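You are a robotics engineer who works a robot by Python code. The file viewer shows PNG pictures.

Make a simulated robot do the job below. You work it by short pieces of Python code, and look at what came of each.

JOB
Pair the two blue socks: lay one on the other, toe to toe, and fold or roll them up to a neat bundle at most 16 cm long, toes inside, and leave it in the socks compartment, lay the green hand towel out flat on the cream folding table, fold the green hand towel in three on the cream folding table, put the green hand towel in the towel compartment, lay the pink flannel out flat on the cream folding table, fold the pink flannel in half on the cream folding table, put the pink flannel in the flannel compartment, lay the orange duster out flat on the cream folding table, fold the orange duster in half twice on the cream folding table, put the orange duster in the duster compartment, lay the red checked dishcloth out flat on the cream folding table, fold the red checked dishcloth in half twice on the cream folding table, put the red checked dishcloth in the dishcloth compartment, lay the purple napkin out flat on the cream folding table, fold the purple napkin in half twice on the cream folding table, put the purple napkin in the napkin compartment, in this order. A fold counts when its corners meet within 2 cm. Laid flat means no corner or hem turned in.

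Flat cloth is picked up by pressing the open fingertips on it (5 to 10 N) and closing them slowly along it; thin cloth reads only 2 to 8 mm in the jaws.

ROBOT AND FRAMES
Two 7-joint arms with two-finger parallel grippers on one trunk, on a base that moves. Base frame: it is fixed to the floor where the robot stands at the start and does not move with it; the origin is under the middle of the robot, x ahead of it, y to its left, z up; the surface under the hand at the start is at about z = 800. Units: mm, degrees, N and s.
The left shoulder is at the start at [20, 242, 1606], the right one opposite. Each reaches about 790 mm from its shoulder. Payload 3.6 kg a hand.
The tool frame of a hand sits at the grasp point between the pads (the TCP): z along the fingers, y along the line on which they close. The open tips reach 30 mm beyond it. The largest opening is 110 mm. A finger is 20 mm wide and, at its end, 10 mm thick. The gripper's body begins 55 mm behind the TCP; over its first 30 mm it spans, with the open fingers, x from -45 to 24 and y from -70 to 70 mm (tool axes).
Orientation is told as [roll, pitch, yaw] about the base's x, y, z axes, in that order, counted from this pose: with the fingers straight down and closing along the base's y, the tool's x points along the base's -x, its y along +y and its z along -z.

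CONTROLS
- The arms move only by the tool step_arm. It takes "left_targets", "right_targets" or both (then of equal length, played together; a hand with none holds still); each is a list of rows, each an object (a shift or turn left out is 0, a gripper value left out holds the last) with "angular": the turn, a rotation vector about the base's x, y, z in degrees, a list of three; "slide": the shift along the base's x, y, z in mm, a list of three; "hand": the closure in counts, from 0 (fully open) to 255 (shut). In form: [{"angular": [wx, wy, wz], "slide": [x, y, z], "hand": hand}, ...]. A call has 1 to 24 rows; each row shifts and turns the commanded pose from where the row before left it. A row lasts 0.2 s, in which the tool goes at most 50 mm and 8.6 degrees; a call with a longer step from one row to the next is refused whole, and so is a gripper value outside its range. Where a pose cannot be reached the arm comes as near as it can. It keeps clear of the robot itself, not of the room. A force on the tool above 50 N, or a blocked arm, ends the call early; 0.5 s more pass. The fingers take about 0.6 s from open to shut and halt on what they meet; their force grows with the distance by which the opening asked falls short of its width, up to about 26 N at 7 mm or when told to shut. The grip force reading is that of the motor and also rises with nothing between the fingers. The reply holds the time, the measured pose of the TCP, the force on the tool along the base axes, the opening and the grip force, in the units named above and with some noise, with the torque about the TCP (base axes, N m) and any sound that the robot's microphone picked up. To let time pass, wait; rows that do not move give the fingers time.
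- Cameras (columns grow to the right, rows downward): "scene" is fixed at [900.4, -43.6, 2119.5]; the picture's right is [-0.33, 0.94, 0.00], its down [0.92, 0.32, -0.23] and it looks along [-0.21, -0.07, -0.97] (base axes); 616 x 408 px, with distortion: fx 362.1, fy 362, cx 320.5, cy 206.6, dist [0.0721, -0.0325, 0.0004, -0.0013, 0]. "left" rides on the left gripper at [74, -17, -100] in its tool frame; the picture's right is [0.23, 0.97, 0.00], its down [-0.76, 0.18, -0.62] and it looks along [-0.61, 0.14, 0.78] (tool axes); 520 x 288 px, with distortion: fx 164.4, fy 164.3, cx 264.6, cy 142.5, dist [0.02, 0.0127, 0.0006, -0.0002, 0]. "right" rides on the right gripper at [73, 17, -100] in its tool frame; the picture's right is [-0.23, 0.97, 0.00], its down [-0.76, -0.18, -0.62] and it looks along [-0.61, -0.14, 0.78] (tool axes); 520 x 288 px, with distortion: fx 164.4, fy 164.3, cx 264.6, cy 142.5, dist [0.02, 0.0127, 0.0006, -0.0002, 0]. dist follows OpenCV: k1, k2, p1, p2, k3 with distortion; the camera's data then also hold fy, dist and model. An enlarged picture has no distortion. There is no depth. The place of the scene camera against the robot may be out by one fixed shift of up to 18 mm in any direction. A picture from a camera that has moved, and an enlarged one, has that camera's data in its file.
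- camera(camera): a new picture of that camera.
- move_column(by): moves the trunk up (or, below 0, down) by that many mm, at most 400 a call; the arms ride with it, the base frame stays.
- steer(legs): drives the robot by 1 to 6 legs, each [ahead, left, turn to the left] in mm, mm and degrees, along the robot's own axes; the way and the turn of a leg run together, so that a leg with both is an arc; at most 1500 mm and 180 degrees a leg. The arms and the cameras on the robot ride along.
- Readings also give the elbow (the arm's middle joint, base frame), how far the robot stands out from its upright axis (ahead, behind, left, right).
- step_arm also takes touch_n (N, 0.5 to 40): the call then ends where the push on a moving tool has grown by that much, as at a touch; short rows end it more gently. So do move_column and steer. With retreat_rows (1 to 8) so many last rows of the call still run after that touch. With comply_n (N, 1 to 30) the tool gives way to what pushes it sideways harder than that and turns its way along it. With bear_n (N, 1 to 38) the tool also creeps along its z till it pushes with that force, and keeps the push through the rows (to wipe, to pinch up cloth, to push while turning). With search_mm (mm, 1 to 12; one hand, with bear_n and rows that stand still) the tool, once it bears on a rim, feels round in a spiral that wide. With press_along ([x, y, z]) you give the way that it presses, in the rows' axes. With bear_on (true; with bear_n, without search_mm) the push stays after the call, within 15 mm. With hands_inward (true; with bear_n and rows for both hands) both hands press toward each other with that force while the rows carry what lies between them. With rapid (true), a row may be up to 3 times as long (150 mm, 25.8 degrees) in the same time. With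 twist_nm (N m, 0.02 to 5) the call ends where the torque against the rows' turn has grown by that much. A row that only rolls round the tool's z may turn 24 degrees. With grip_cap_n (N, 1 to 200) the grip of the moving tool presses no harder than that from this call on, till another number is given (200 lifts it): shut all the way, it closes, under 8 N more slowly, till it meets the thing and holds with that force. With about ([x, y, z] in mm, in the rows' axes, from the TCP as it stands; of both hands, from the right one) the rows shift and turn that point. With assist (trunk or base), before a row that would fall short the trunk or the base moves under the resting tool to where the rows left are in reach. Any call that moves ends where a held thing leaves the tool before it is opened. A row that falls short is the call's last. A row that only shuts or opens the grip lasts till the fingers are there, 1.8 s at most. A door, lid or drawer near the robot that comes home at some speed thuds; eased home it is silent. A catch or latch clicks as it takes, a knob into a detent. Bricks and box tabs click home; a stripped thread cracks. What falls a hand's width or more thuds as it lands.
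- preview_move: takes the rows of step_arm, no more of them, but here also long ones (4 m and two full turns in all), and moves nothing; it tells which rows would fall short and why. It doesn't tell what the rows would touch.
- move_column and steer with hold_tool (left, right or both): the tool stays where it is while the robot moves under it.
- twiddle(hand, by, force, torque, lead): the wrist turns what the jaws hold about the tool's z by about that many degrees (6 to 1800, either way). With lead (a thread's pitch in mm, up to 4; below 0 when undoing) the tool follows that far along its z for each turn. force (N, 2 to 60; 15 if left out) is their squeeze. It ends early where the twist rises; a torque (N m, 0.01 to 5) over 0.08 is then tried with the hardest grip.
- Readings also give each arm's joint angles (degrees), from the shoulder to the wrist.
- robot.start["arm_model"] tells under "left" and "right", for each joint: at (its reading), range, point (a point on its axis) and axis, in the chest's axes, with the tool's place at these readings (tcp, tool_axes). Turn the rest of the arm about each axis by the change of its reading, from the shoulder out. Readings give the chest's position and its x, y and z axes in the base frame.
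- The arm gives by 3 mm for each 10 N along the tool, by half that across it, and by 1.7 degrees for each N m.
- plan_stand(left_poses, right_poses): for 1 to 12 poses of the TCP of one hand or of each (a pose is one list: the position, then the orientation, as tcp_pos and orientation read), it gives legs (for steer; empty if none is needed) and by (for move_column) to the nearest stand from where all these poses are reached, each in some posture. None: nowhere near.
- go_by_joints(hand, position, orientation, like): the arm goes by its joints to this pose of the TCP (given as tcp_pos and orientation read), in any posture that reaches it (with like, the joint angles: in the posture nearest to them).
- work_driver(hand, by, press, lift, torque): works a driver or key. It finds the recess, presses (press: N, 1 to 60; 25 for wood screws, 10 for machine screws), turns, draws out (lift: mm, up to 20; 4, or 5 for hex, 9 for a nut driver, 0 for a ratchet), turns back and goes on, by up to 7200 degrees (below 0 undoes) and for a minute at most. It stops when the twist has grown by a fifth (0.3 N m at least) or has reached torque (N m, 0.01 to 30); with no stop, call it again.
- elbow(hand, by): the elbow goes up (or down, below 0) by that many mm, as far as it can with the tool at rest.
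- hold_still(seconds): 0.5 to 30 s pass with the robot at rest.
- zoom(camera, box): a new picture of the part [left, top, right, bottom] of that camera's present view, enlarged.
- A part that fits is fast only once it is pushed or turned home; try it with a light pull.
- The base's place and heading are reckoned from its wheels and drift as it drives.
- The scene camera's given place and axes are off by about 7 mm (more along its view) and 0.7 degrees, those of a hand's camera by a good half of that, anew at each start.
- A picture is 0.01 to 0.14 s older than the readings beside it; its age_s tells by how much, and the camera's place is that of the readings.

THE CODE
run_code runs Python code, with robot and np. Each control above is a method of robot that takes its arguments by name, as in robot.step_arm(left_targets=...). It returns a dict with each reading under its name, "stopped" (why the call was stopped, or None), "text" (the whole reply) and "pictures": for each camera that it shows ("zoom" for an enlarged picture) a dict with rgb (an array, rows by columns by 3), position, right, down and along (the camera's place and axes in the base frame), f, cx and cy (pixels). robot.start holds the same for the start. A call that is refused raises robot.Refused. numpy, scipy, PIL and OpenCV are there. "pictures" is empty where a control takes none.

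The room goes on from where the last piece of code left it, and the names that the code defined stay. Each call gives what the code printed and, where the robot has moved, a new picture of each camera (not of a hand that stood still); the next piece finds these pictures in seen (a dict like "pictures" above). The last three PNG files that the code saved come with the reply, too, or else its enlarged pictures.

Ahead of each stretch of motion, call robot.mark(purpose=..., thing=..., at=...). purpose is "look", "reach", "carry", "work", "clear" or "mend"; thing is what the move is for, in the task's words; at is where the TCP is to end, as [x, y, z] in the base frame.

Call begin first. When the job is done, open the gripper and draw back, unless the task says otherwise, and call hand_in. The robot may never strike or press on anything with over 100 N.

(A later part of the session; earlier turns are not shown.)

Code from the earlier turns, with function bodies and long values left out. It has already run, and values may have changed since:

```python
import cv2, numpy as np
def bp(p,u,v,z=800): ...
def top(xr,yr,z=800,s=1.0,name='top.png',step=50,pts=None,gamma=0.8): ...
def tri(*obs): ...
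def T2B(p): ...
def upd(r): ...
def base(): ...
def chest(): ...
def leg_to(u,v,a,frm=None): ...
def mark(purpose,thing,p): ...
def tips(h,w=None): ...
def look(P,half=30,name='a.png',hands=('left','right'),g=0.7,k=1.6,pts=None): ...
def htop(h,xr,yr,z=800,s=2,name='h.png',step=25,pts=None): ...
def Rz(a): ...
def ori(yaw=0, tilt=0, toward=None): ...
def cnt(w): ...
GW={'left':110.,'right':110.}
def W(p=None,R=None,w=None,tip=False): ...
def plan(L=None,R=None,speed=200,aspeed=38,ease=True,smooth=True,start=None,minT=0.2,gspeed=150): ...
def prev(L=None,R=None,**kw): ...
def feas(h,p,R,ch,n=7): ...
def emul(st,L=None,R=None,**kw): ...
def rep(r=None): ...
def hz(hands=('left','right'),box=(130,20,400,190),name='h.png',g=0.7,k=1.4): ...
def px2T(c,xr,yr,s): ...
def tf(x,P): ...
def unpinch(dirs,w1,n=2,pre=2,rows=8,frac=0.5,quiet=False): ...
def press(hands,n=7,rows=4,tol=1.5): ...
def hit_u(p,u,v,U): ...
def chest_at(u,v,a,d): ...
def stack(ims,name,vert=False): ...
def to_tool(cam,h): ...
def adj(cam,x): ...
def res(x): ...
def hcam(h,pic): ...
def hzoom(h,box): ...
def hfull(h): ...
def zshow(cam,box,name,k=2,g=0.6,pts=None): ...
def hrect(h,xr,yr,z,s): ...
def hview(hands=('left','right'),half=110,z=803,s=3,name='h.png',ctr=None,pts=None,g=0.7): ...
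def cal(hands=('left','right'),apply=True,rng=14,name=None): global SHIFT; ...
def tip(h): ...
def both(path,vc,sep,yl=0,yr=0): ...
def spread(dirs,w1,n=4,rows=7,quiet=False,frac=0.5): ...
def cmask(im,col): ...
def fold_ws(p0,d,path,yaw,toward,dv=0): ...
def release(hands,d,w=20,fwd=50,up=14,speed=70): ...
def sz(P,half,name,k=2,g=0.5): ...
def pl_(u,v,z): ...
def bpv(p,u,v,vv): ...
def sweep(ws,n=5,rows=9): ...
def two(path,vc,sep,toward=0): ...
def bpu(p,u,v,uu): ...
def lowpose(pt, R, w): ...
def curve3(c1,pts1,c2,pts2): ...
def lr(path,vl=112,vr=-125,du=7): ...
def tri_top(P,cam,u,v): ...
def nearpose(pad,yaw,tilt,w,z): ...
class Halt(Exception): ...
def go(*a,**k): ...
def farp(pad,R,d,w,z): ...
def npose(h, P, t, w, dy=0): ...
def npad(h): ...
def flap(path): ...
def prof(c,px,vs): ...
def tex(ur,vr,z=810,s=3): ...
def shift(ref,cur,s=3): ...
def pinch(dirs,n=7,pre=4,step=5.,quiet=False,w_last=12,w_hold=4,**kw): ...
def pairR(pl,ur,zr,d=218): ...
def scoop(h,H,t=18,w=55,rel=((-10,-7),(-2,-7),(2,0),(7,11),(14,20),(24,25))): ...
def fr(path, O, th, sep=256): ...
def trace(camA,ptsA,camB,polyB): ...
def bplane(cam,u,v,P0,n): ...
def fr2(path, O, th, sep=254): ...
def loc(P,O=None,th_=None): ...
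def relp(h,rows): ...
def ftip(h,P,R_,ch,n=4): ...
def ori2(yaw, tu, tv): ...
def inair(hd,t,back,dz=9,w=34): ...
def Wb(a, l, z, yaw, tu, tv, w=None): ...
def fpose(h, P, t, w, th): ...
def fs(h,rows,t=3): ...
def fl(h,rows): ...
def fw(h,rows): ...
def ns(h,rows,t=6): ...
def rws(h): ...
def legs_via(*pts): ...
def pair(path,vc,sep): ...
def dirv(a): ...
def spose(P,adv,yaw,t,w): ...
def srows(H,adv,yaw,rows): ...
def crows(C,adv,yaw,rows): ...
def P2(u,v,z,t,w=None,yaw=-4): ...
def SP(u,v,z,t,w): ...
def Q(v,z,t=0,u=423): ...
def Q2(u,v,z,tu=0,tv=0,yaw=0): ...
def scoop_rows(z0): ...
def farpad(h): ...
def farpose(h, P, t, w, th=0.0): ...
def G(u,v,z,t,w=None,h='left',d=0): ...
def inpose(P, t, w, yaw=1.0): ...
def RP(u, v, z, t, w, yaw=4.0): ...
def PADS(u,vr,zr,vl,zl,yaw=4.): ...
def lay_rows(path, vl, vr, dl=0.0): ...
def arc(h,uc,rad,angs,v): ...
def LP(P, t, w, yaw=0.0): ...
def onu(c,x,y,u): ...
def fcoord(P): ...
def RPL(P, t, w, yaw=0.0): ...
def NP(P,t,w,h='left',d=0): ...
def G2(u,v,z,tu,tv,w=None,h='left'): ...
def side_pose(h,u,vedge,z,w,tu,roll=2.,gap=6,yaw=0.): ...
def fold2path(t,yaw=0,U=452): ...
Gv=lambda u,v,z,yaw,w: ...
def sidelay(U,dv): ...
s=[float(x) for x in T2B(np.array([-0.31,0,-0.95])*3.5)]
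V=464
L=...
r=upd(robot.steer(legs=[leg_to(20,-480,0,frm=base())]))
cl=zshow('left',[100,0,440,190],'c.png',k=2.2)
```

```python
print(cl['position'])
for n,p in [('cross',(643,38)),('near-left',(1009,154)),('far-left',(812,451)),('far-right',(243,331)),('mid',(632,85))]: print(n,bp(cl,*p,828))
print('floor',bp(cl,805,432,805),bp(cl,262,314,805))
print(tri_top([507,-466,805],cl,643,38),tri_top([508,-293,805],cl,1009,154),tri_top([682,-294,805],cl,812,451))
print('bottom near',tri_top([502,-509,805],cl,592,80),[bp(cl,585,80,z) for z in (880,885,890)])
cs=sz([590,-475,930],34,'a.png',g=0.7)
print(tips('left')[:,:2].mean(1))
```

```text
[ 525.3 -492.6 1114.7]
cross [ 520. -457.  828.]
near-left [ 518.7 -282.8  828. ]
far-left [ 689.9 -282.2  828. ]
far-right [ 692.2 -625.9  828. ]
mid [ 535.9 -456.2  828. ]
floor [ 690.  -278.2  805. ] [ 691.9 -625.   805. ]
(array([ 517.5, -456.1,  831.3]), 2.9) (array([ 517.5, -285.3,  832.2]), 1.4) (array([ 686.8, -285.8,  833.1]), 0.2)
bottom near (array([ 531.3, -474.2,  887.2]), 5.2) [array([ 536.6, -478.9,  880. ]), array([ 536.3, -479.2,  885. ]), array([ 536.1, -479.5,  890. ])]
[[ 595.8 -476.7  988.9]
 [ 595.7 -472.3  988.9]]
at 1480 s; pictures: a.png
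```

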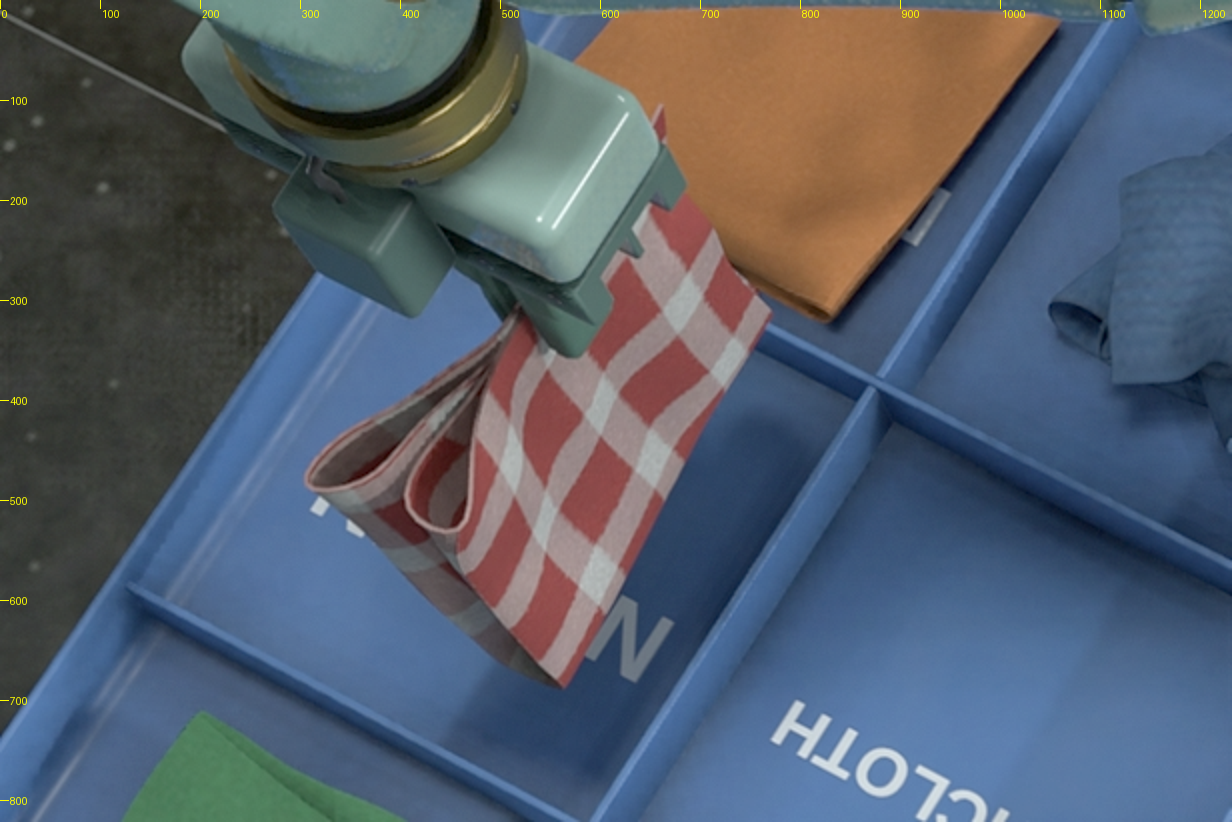

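```python
U=593;dv=-456.5
L=[P2(U,dv-22,924,5,None,0),P2(U,dv+6,915,22,None,0),P2(U,dv+44,897,37,None,0),P2(U,dv+78,870,47,None,0),P2(U,dv+104,845,51,None,0)]
print(prev(L,None)[1][:200])
mark('carry','red checked dishcloth',P2(U,dv+122,821,51,None,0)[0])
try: go(L,None,speed=85)
except Halt as ex: print('halt',ex)
cl=zshow('left',[150,0,400,170],'c.png',k=2.2)
top((480,720),(-520,-230),805,3.2,'a.png');print(tip('left'))
```

```text
every row is in reach
L [ 592.2 -326.6  862.5] [-51.1  -0.1   0. ] w 4.4 gf 25.6 F [0.3 0.2 0.6] elb [ 331.  -53. 1018.] q [ 72  45 -69  80 139 -74  38]
R [ 470.5 -678.4  929. ] [-10.3   0.2  91.4] w 40.9 gf 0.1 F [ 0.2 -0.8 -0.5] elb [ 351. -946. 1042.] q [  78   46  -65  129  118 -130   31]
t 1483.4 base [  31.3 -505.8    0.6] chest [ 106.2 -500.9 1130. ] bow 11.7 [-244.0, 519.0]
[ 592.2 -350.   843.7]
at 1483 s; pictures: scene, left, c.png, a.png
```

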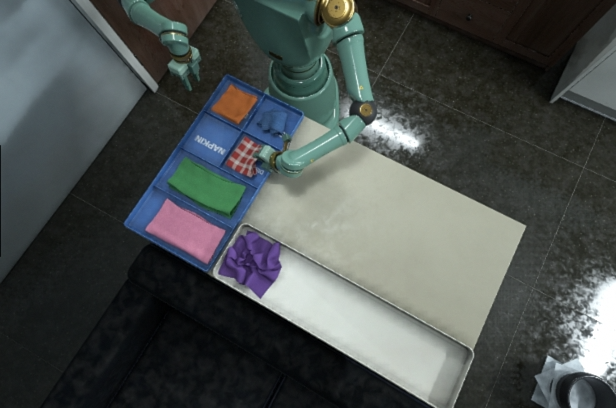

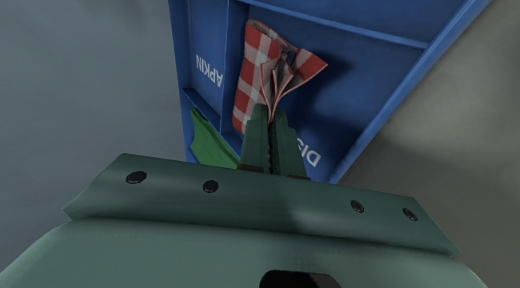

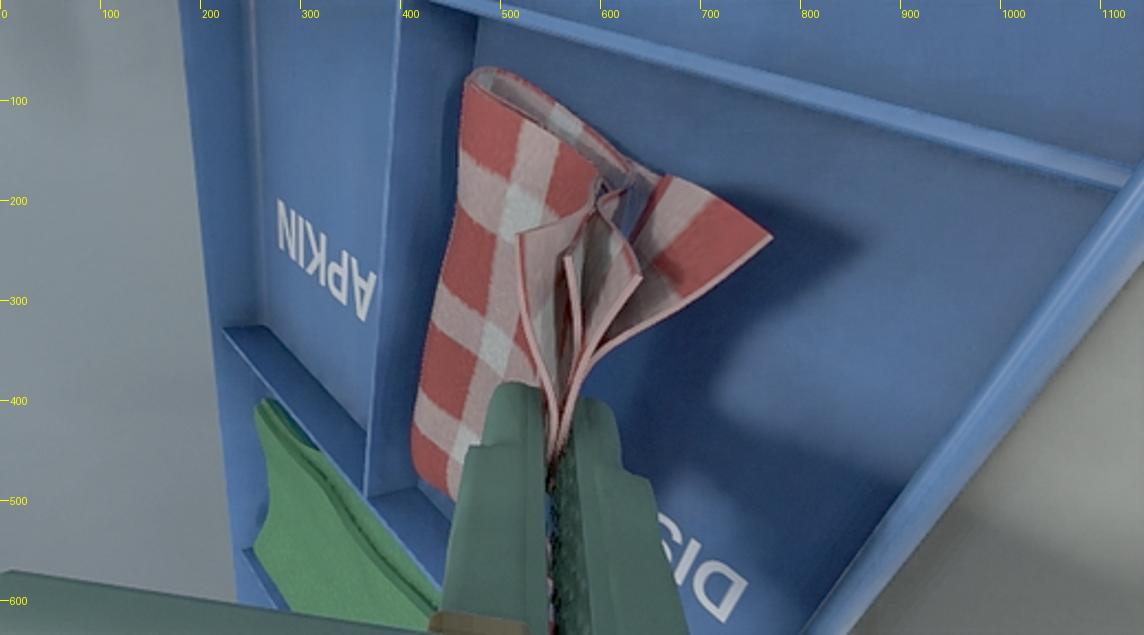

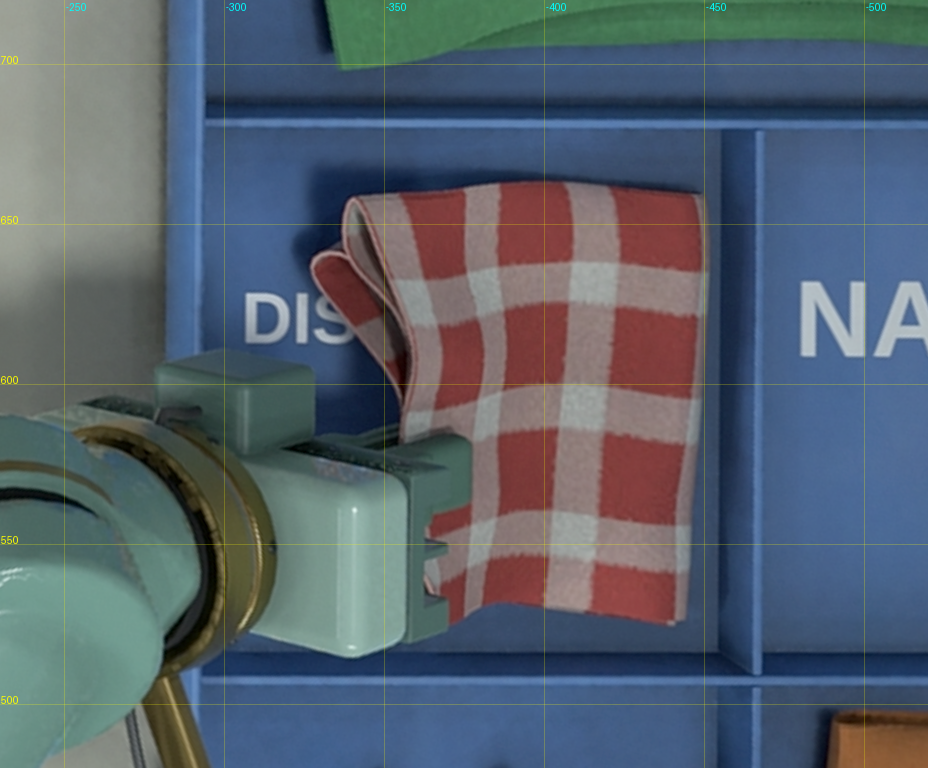

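```python
U=594
L=[P2(U,-339,835,52,None,0),P2(U,-333,820,52,None,0)]
try: go(L,None,speed=50)
except Halt as ex: print('halt',ex)
cl=zshow('left',[180,0,380,150],'c.png',k=2.2)
top((480,720),(-520,-230),805,3.2,'a.png');print(tip('left'))
```

```text
L [ 593.7 -310.4  839.4] [-51.7   0.1  -0.1] w 4.4 gf 26.0 F [-0.2  0.7  0.5] elb [ 326.  -57. 1010.] q [ 69  44 -68  75 140 -76  33]
R [ 469.2 -679.1  930. ] [-10.3   0.2  91.4] w 40.9 gf 0.1 F [-1.  -0.5 -0.5] elb [ 351. -946. 1042.] q [  78   46  -65  129  118 -130   31]
t 1484.8 base [  31.3 -505.8    0.6] chest [ 106.  -500.8 1130. ] bow 11.7 [-244.0, 519.0]
[ 593.6 -334.   820.8]
at 1485 s; pictures: scene, left, c.png, a.png
```

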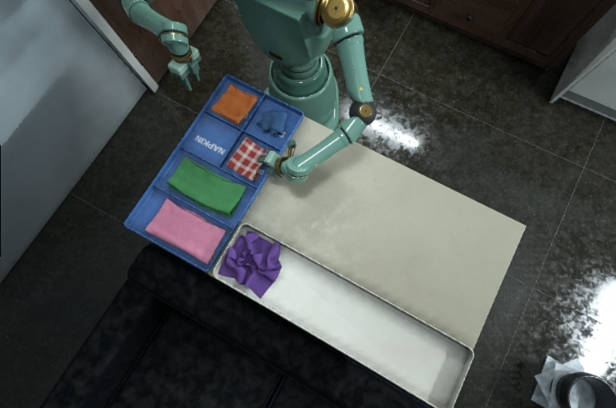

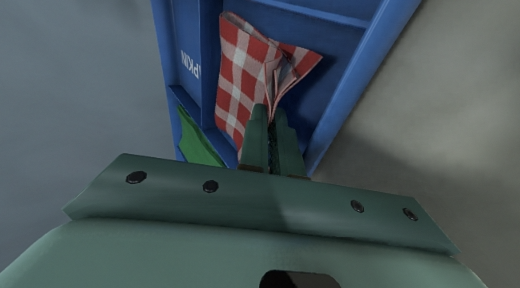

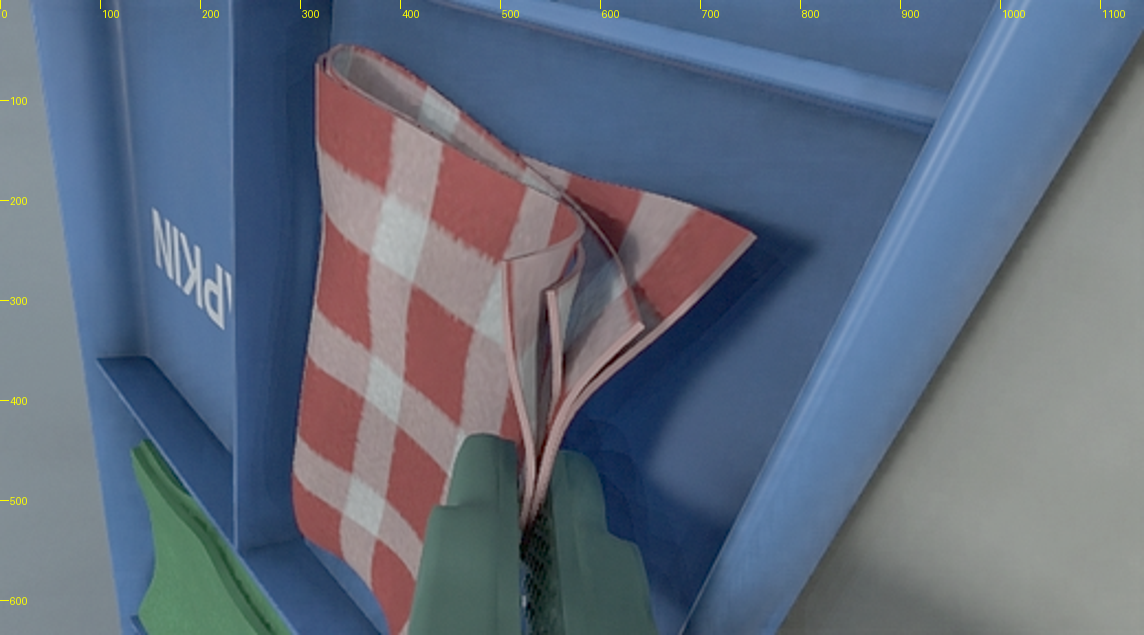

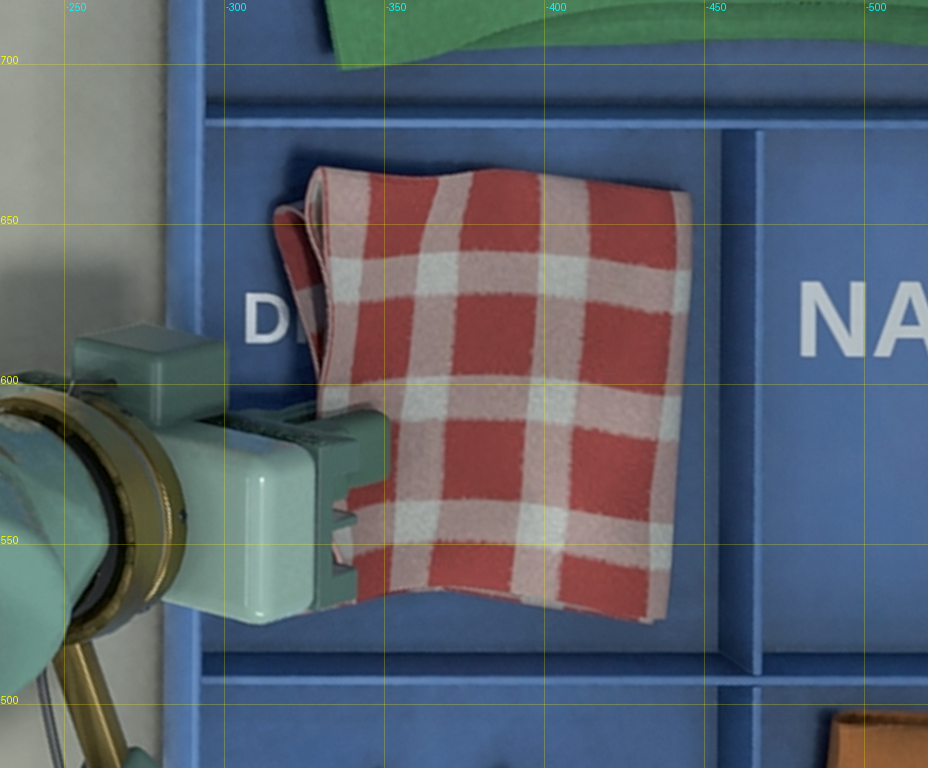

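```python
L=[LP([U,-332,818],50,15),LP([U,-331,817],48,32),LP([U,-318,816.5],40,36),LP([U,-306,818],28,36),LP([U,-301,825],22,36),LP([U,-296,838],21,36),LP([U,-284,866],18,36)]
print(prev(L,None)[1][:200])
mark('clear','red checked dishcloth',L[-1][0])
try: go(L,None,speed=50)
except Halt as ex: print('halt',ex)
cl=zshow('left',[150,0,350,150],'c.png',k=2.2)
top((480,720),(-520,-230),805,3.2,'a.png');print(tip('left'))
```

```text
every row is in reach
L [ 593.5 -291.6  899.6] [-18.4  -0.1  -0.2] w 35.7 gf 0.0 F [-0.2  0.1 -0.7] elb [ 359.  -60. 1092.] q [ 92  44 -84  88 124 -91  68]
R [ 469.2 -679.1  930. ] [-10.3   0.2  91.4] w 40.9 gf 0.1 F [0.8 0.1 0.1] elb [ 351. -946. 1042.] q [  78   46  -65  129  118 -130   31]
t 1487.3 base [  31.3 -505.8    0.6] chest [ 106.3 -500.7 1131.1] bow 11.7 [-244.0, 519.0]
[ 593.5 -301.1  871.1]
at 1487 s; pictures: scene, left, c.png, a.png
```

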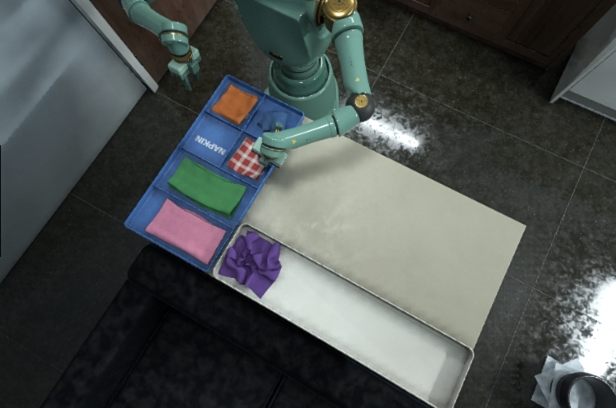

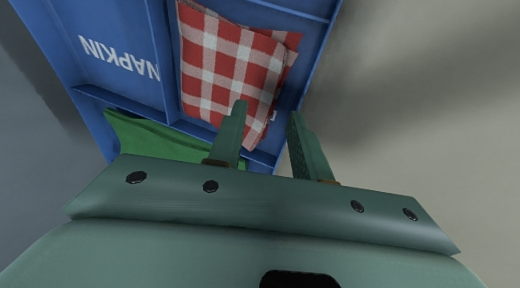

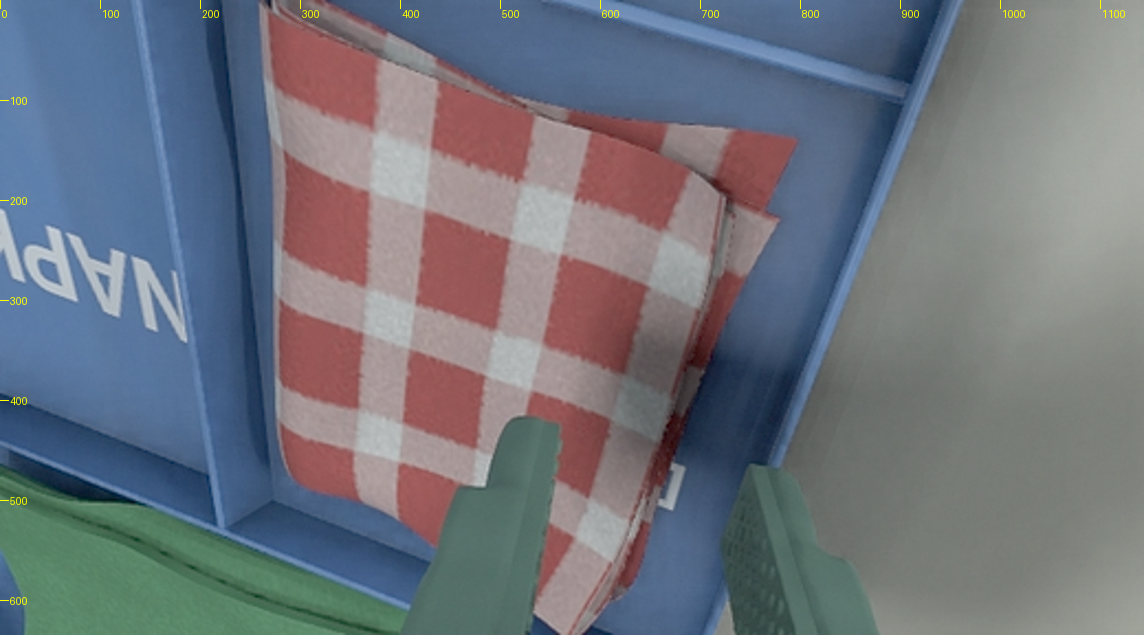

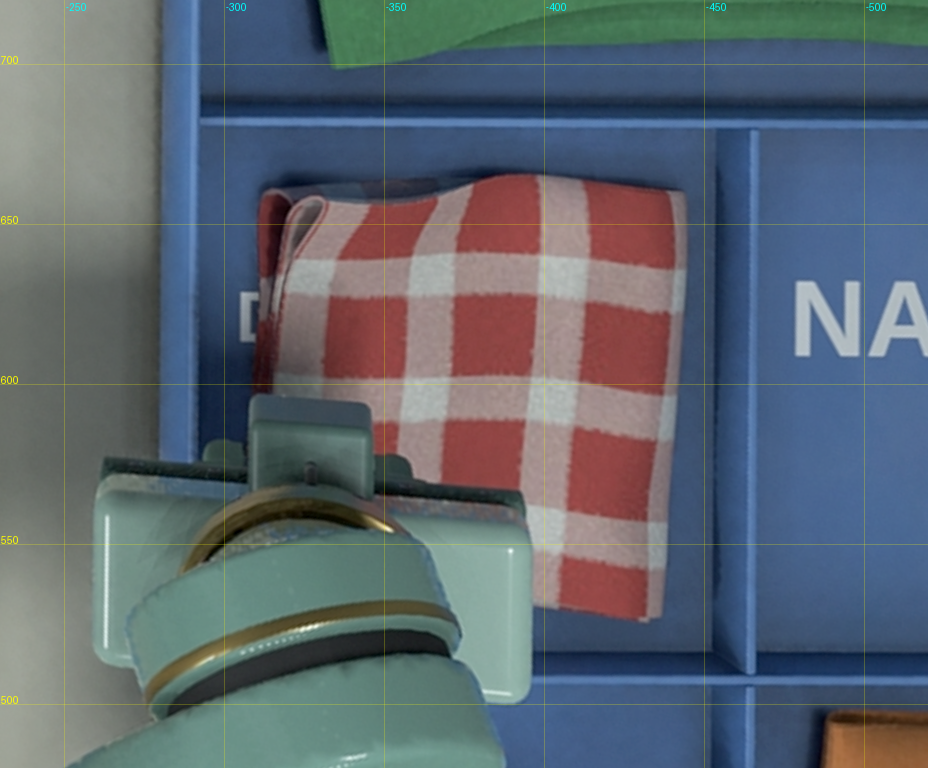

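```python
c1=zshow('left',[255,10,305,60],'b.png',k=1.6)
L=[P2(575,-225,900,14,36,0)]
mark('clear','red checked dishcloth',L[-1][0])
go(L,None,speed=120)
c2=zshow('left',[140,0,260,90],'c.png',k=2.2)
cs=sz([590,-335,812],20,'a.png',g=0.7)
```

```text
L [ 574.4 -218.4  931.2] [-14.1   0.1   0.1] w 35.7 gf 0.1 F [0.6 0.1 0.4] elb [ 327.  -26. 1109.] q [  97   54  -85   92  129 -100   67]
R [ 469.2 -679.2  929.9] [-10.3   0.2  91.4] w 40.9 gf 0.1 F [0.2 0.2 0.8] elb [ 351. -946. 1042.] q [  78   46  -65  129  118 -130   31]
t 1488.8 base [  31.3 -505.8    0.6] chest [ 106.3 -500.8 1131.1] bow 11.7 [-244.0, 519.0]
at 1489 s; pictures: scene, left, b.png, c.png, a.png
```

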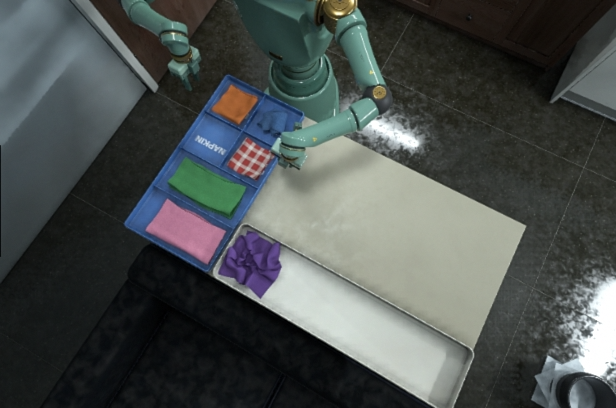

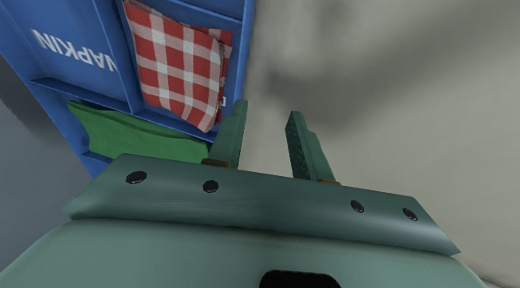

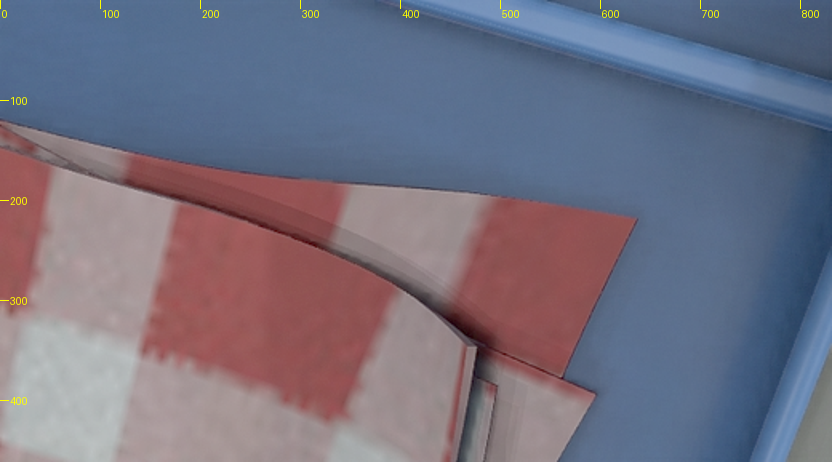

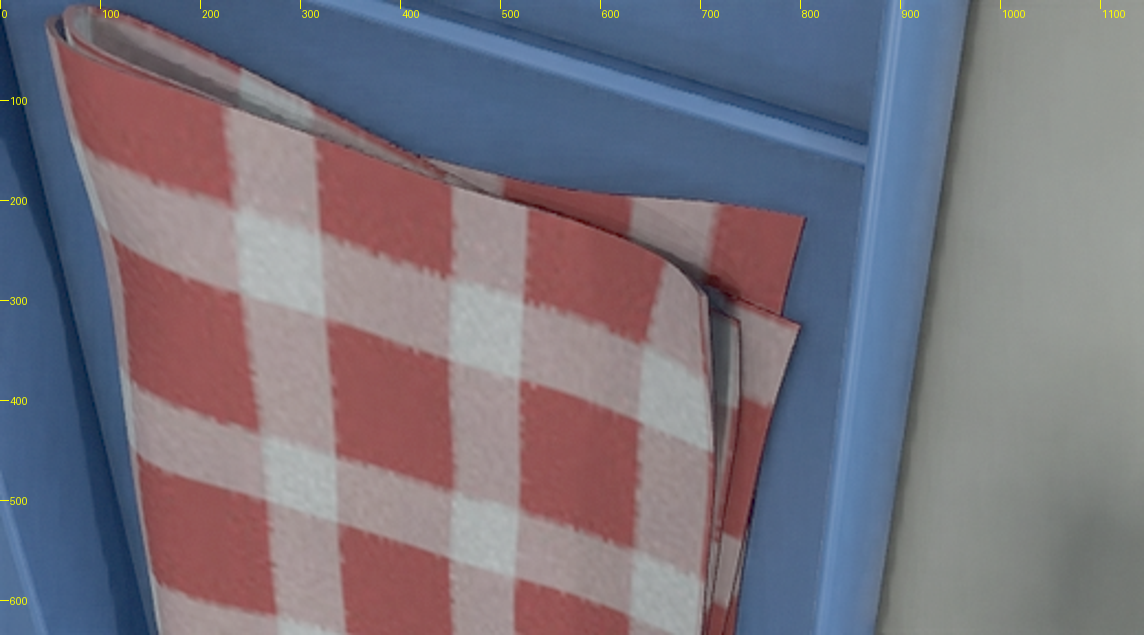

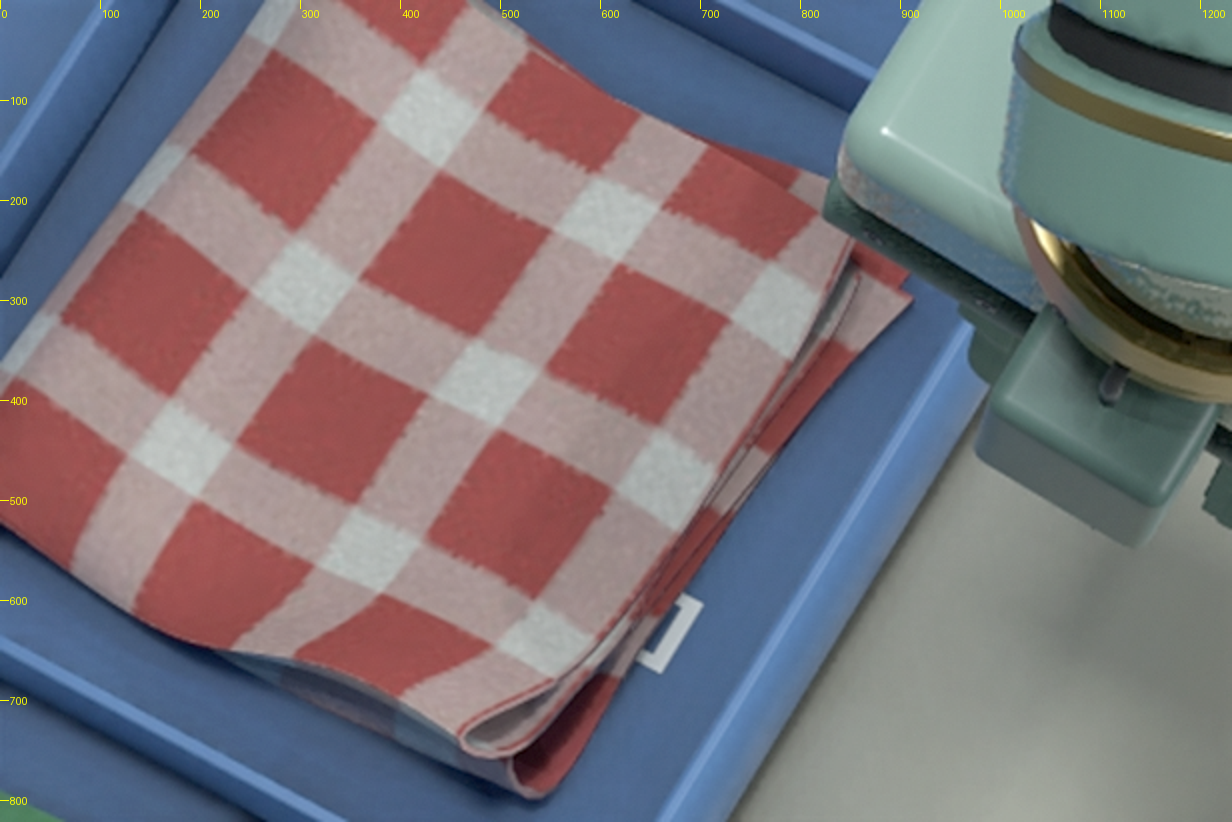

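```python
K={'L4':((637,218),(805,217)),'L3':((595,395),(800,325)),'L2':((497,385),(740,320)),'L1':((474,346),(706,296))}
X={}
for n,(a,b) in K.items():
    X[n],e=tri((c1,*a),(c2,*b));print(n,X[n],e)
for a in X:
    print(a,[round(float(np.linalg.norm(X[a]-X[b])),1) for b in X])
print(tri((c2,800,325),(cs,912,298)),tri((c2,740,320),(cs,858,275)),tri((c2,706,296),(cs,851,238)))
```

```text
L4 [ 532.6 -299.9  808.5] [0.5 0.5]
L3 [ 548.1 -298.4  809.8] [0.5 0.5]
L2 [ 549.7 -308.2  812.1] [0.5 0.5]
L1 [ 545.7 -309.9  822.3] [0.5 0.5]
L4 [0.0, 15.6, 19.4, 21.5]
L3 [15.6, 0.0, 10.3, 17.1]
L2 [19.4, 10.3, 0.0, 11.0]
L1 [21.5, 17.1, 11.0, 0.0]
(array([ 546.9, -296.1,  817.9]), array([0.8, 0.8])) (array([ 548.4, -306.2,  819.6]), array([1.2, 1.2])) (array([ 544.9, -308.7,  827.4]), array([1.2, 1.2]))
at 1489 s; pictures: none, as the robot has not moved
```

```python
c3=zshow('left',[170,20,260,140],'c.png',k=2.6)
cs=sz([605,-308,815],12,'a.png',g=0.7)
```

```text
at 1489 s; pictures: c.png, a.png
```

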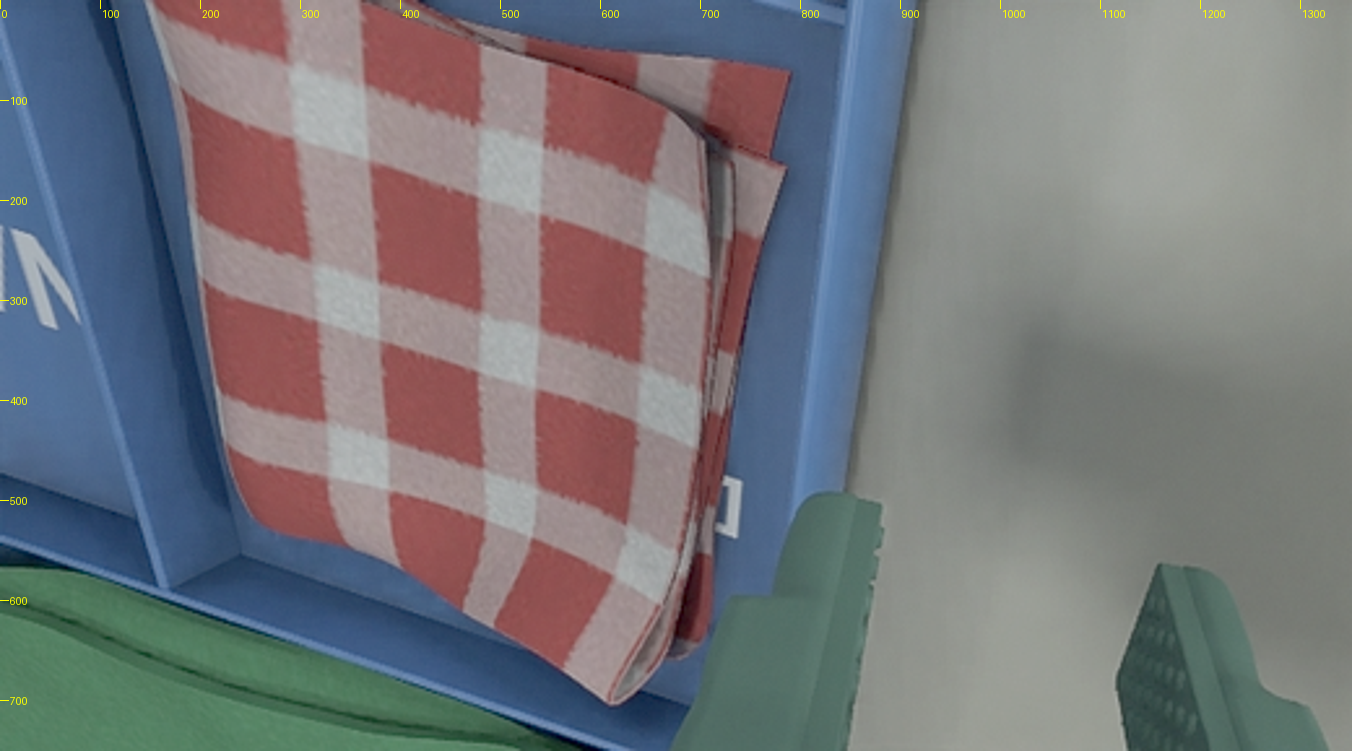

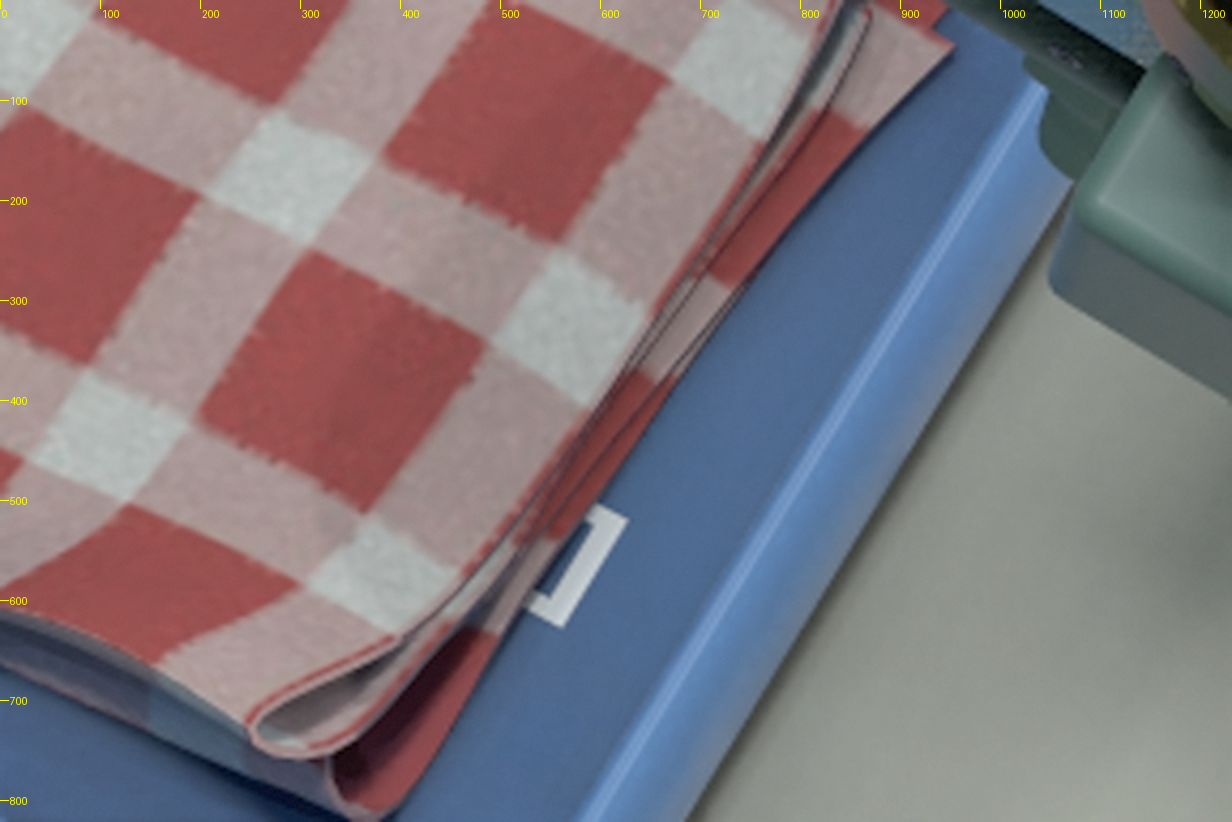

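```python
L=[P2(556,-278,860,4,42,0),P2(551,-286,835,0,42,0),P2(551,-286,825,0,42,0)]
mark('mend','red checked dishcloth',P2(551,-283,810,0,42,0)[0])
go(L,None,speed=90)
T=tips('left').reshape(-1,3).copy();print(T[:4])
cl=zshow('left',[190,50,310,140],'c.png',k=2.2)
```

```text
L [ 553.5 -286.7  853.3] [ 0.1 -0.2  0.1] w 41.6 gf 0.0 F [-0.5  0.3  0.3] elb [ 366.  -68. 1090.] q [ 94  42 -94  98 112 -98  86]
R [ 469.3 -679.1  930. ] [-10.3   0.2  91.4] w 40.9 gf 0.0 F [-0.2 -0.1 -0.9] elb [ 351. -946. 1042.] q [  78   46  -65  129  118 -130   31]
t 1490.8 base [  31.3 -505.8    0.6] chest [ 106.4 -500.8 1131. ] bow 11.7 [-244.0, 519.0]
[[ 563.6 -307.4  823.3]
 [ 543.6 -307.4  823.2]
 [ 543.7 -317.4  823.2]
 [ 563.7 -317.4  823.3]]
at 1491 s; pictures: scene, left, c.png
```

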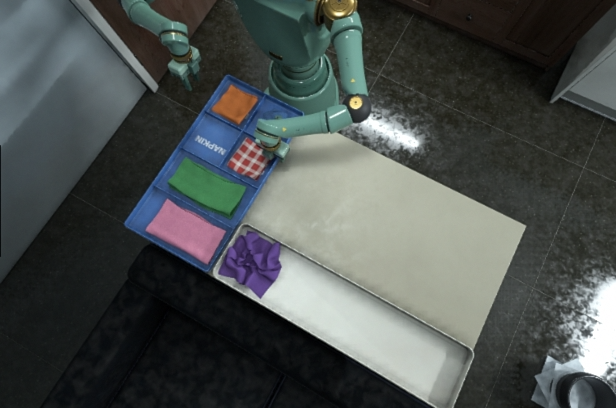

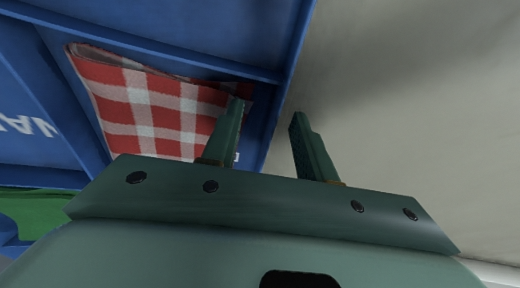

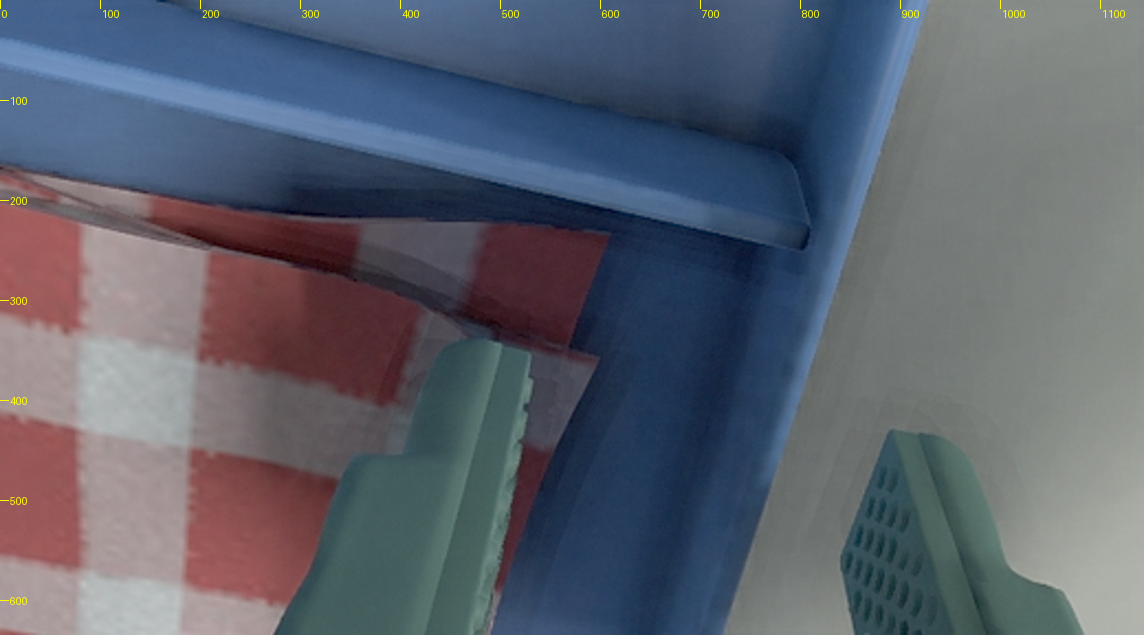

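```python
go([P2(551,-283.5,817,0,42,0),P2(549,-281,811,0,42,0)],None,speed=30,quiet=True)
r=press(['left'],n=4.5);rep(r);print(tip('left'))
cl=zshow('left',[190,50,310,140],'b.png',k=2.2)
upd(robot.hold_still(seconds=1.5))
p=tip('left')
mark('clear','red checked dishcloth',P2(590,-298,872,16,40,0)[0])
go([P2(p[0],p[1],826,0,42,0),P2(575,-290,860,8,40,0),P2(590,-298,874,16,40,0)],None,speed=80)
c1=zshow('left',[245,10,305,60],'c.png',k=1.8)
```

```text
L [ 548.4 -280.6  838.4] [0.2 0.  0.1] w 41.7 gf 0.0 F [0.6 0.2 3.6] elb [ 362.  -65. 1082.] q [ 92  43 -94  98 110 -97  85]
R [ 469.  -679.2  930.1] [-10.3   0.2  91.4] w 40.9 gf 0.0 F [ 0.2 -0.1 -0.4] elb [ 351. -946. 1042.] q [  78   46  -65  129  118 -130   31]
t 1492.9 base [  31.3 -505.8    0.6] chest [ 105.9 -500.8 1131.2] bow 11.7 [-244.0, 519.0]
[ 548.4 -280.5  808.4]
L [ 588.8 -289.4  901.8] [-16.1   0.2  -0.3] w 39.8 gf 0.1 F [0.  0.  0.8] elb [ 362.  -62. 1092.] q [ 93  44 -84  88 124 -94  70]
R [ 469.3 -679.1  930. ] [-10.3   0.2  91.4] w 40.9 gf 0.3 F [-0.8 -0.5  0.2] elb [ 351. -946. 1042.] q [  78   46  -65  129  118 -130   31]
t 1496.3 base [  31.3 -505.8    0.6] chest [ 106.4 -500.7 1131. ] bow 11.7 [-244.0, 519.0]
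at 1496 s; pictures: scene, left, b.png, c.png
```

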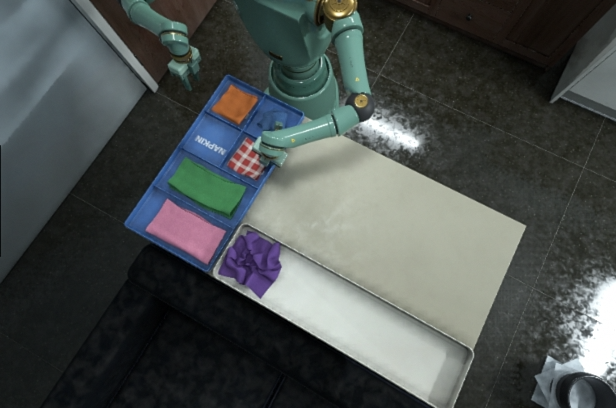

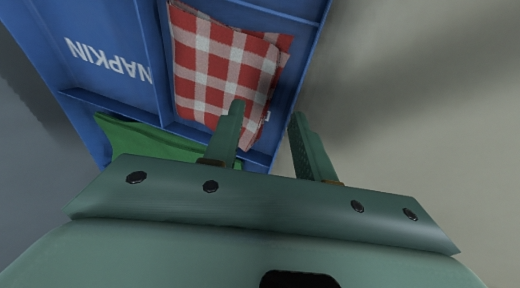

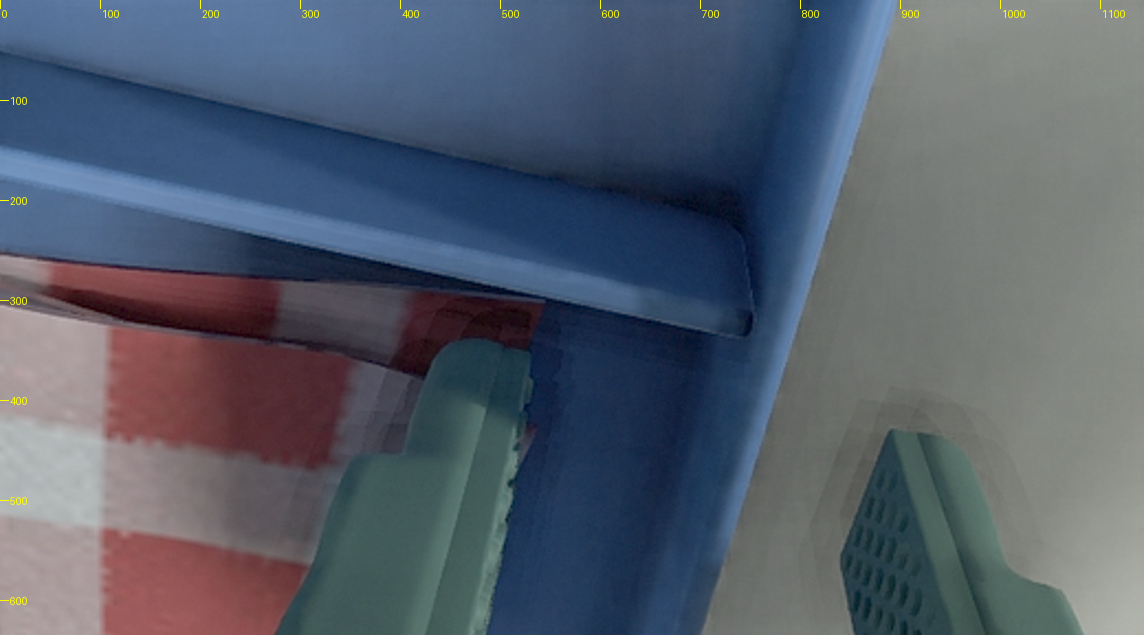

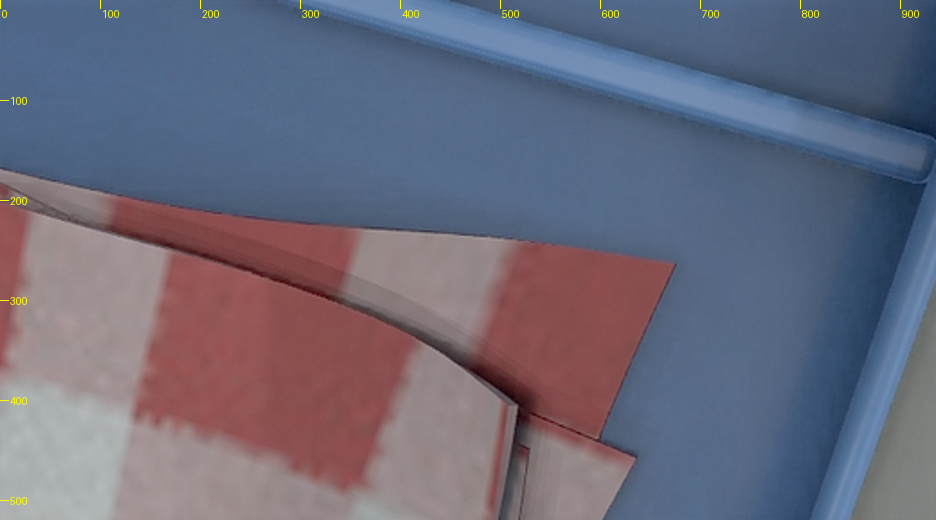

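```python
cl=zshow('left',[150,0,310,160],'c.png',k=2.4)
cs=sz([610,-400,815],18,'a.png',g=0.7)
```

```text
at 1496 s; pictures: c.png, a.png
```

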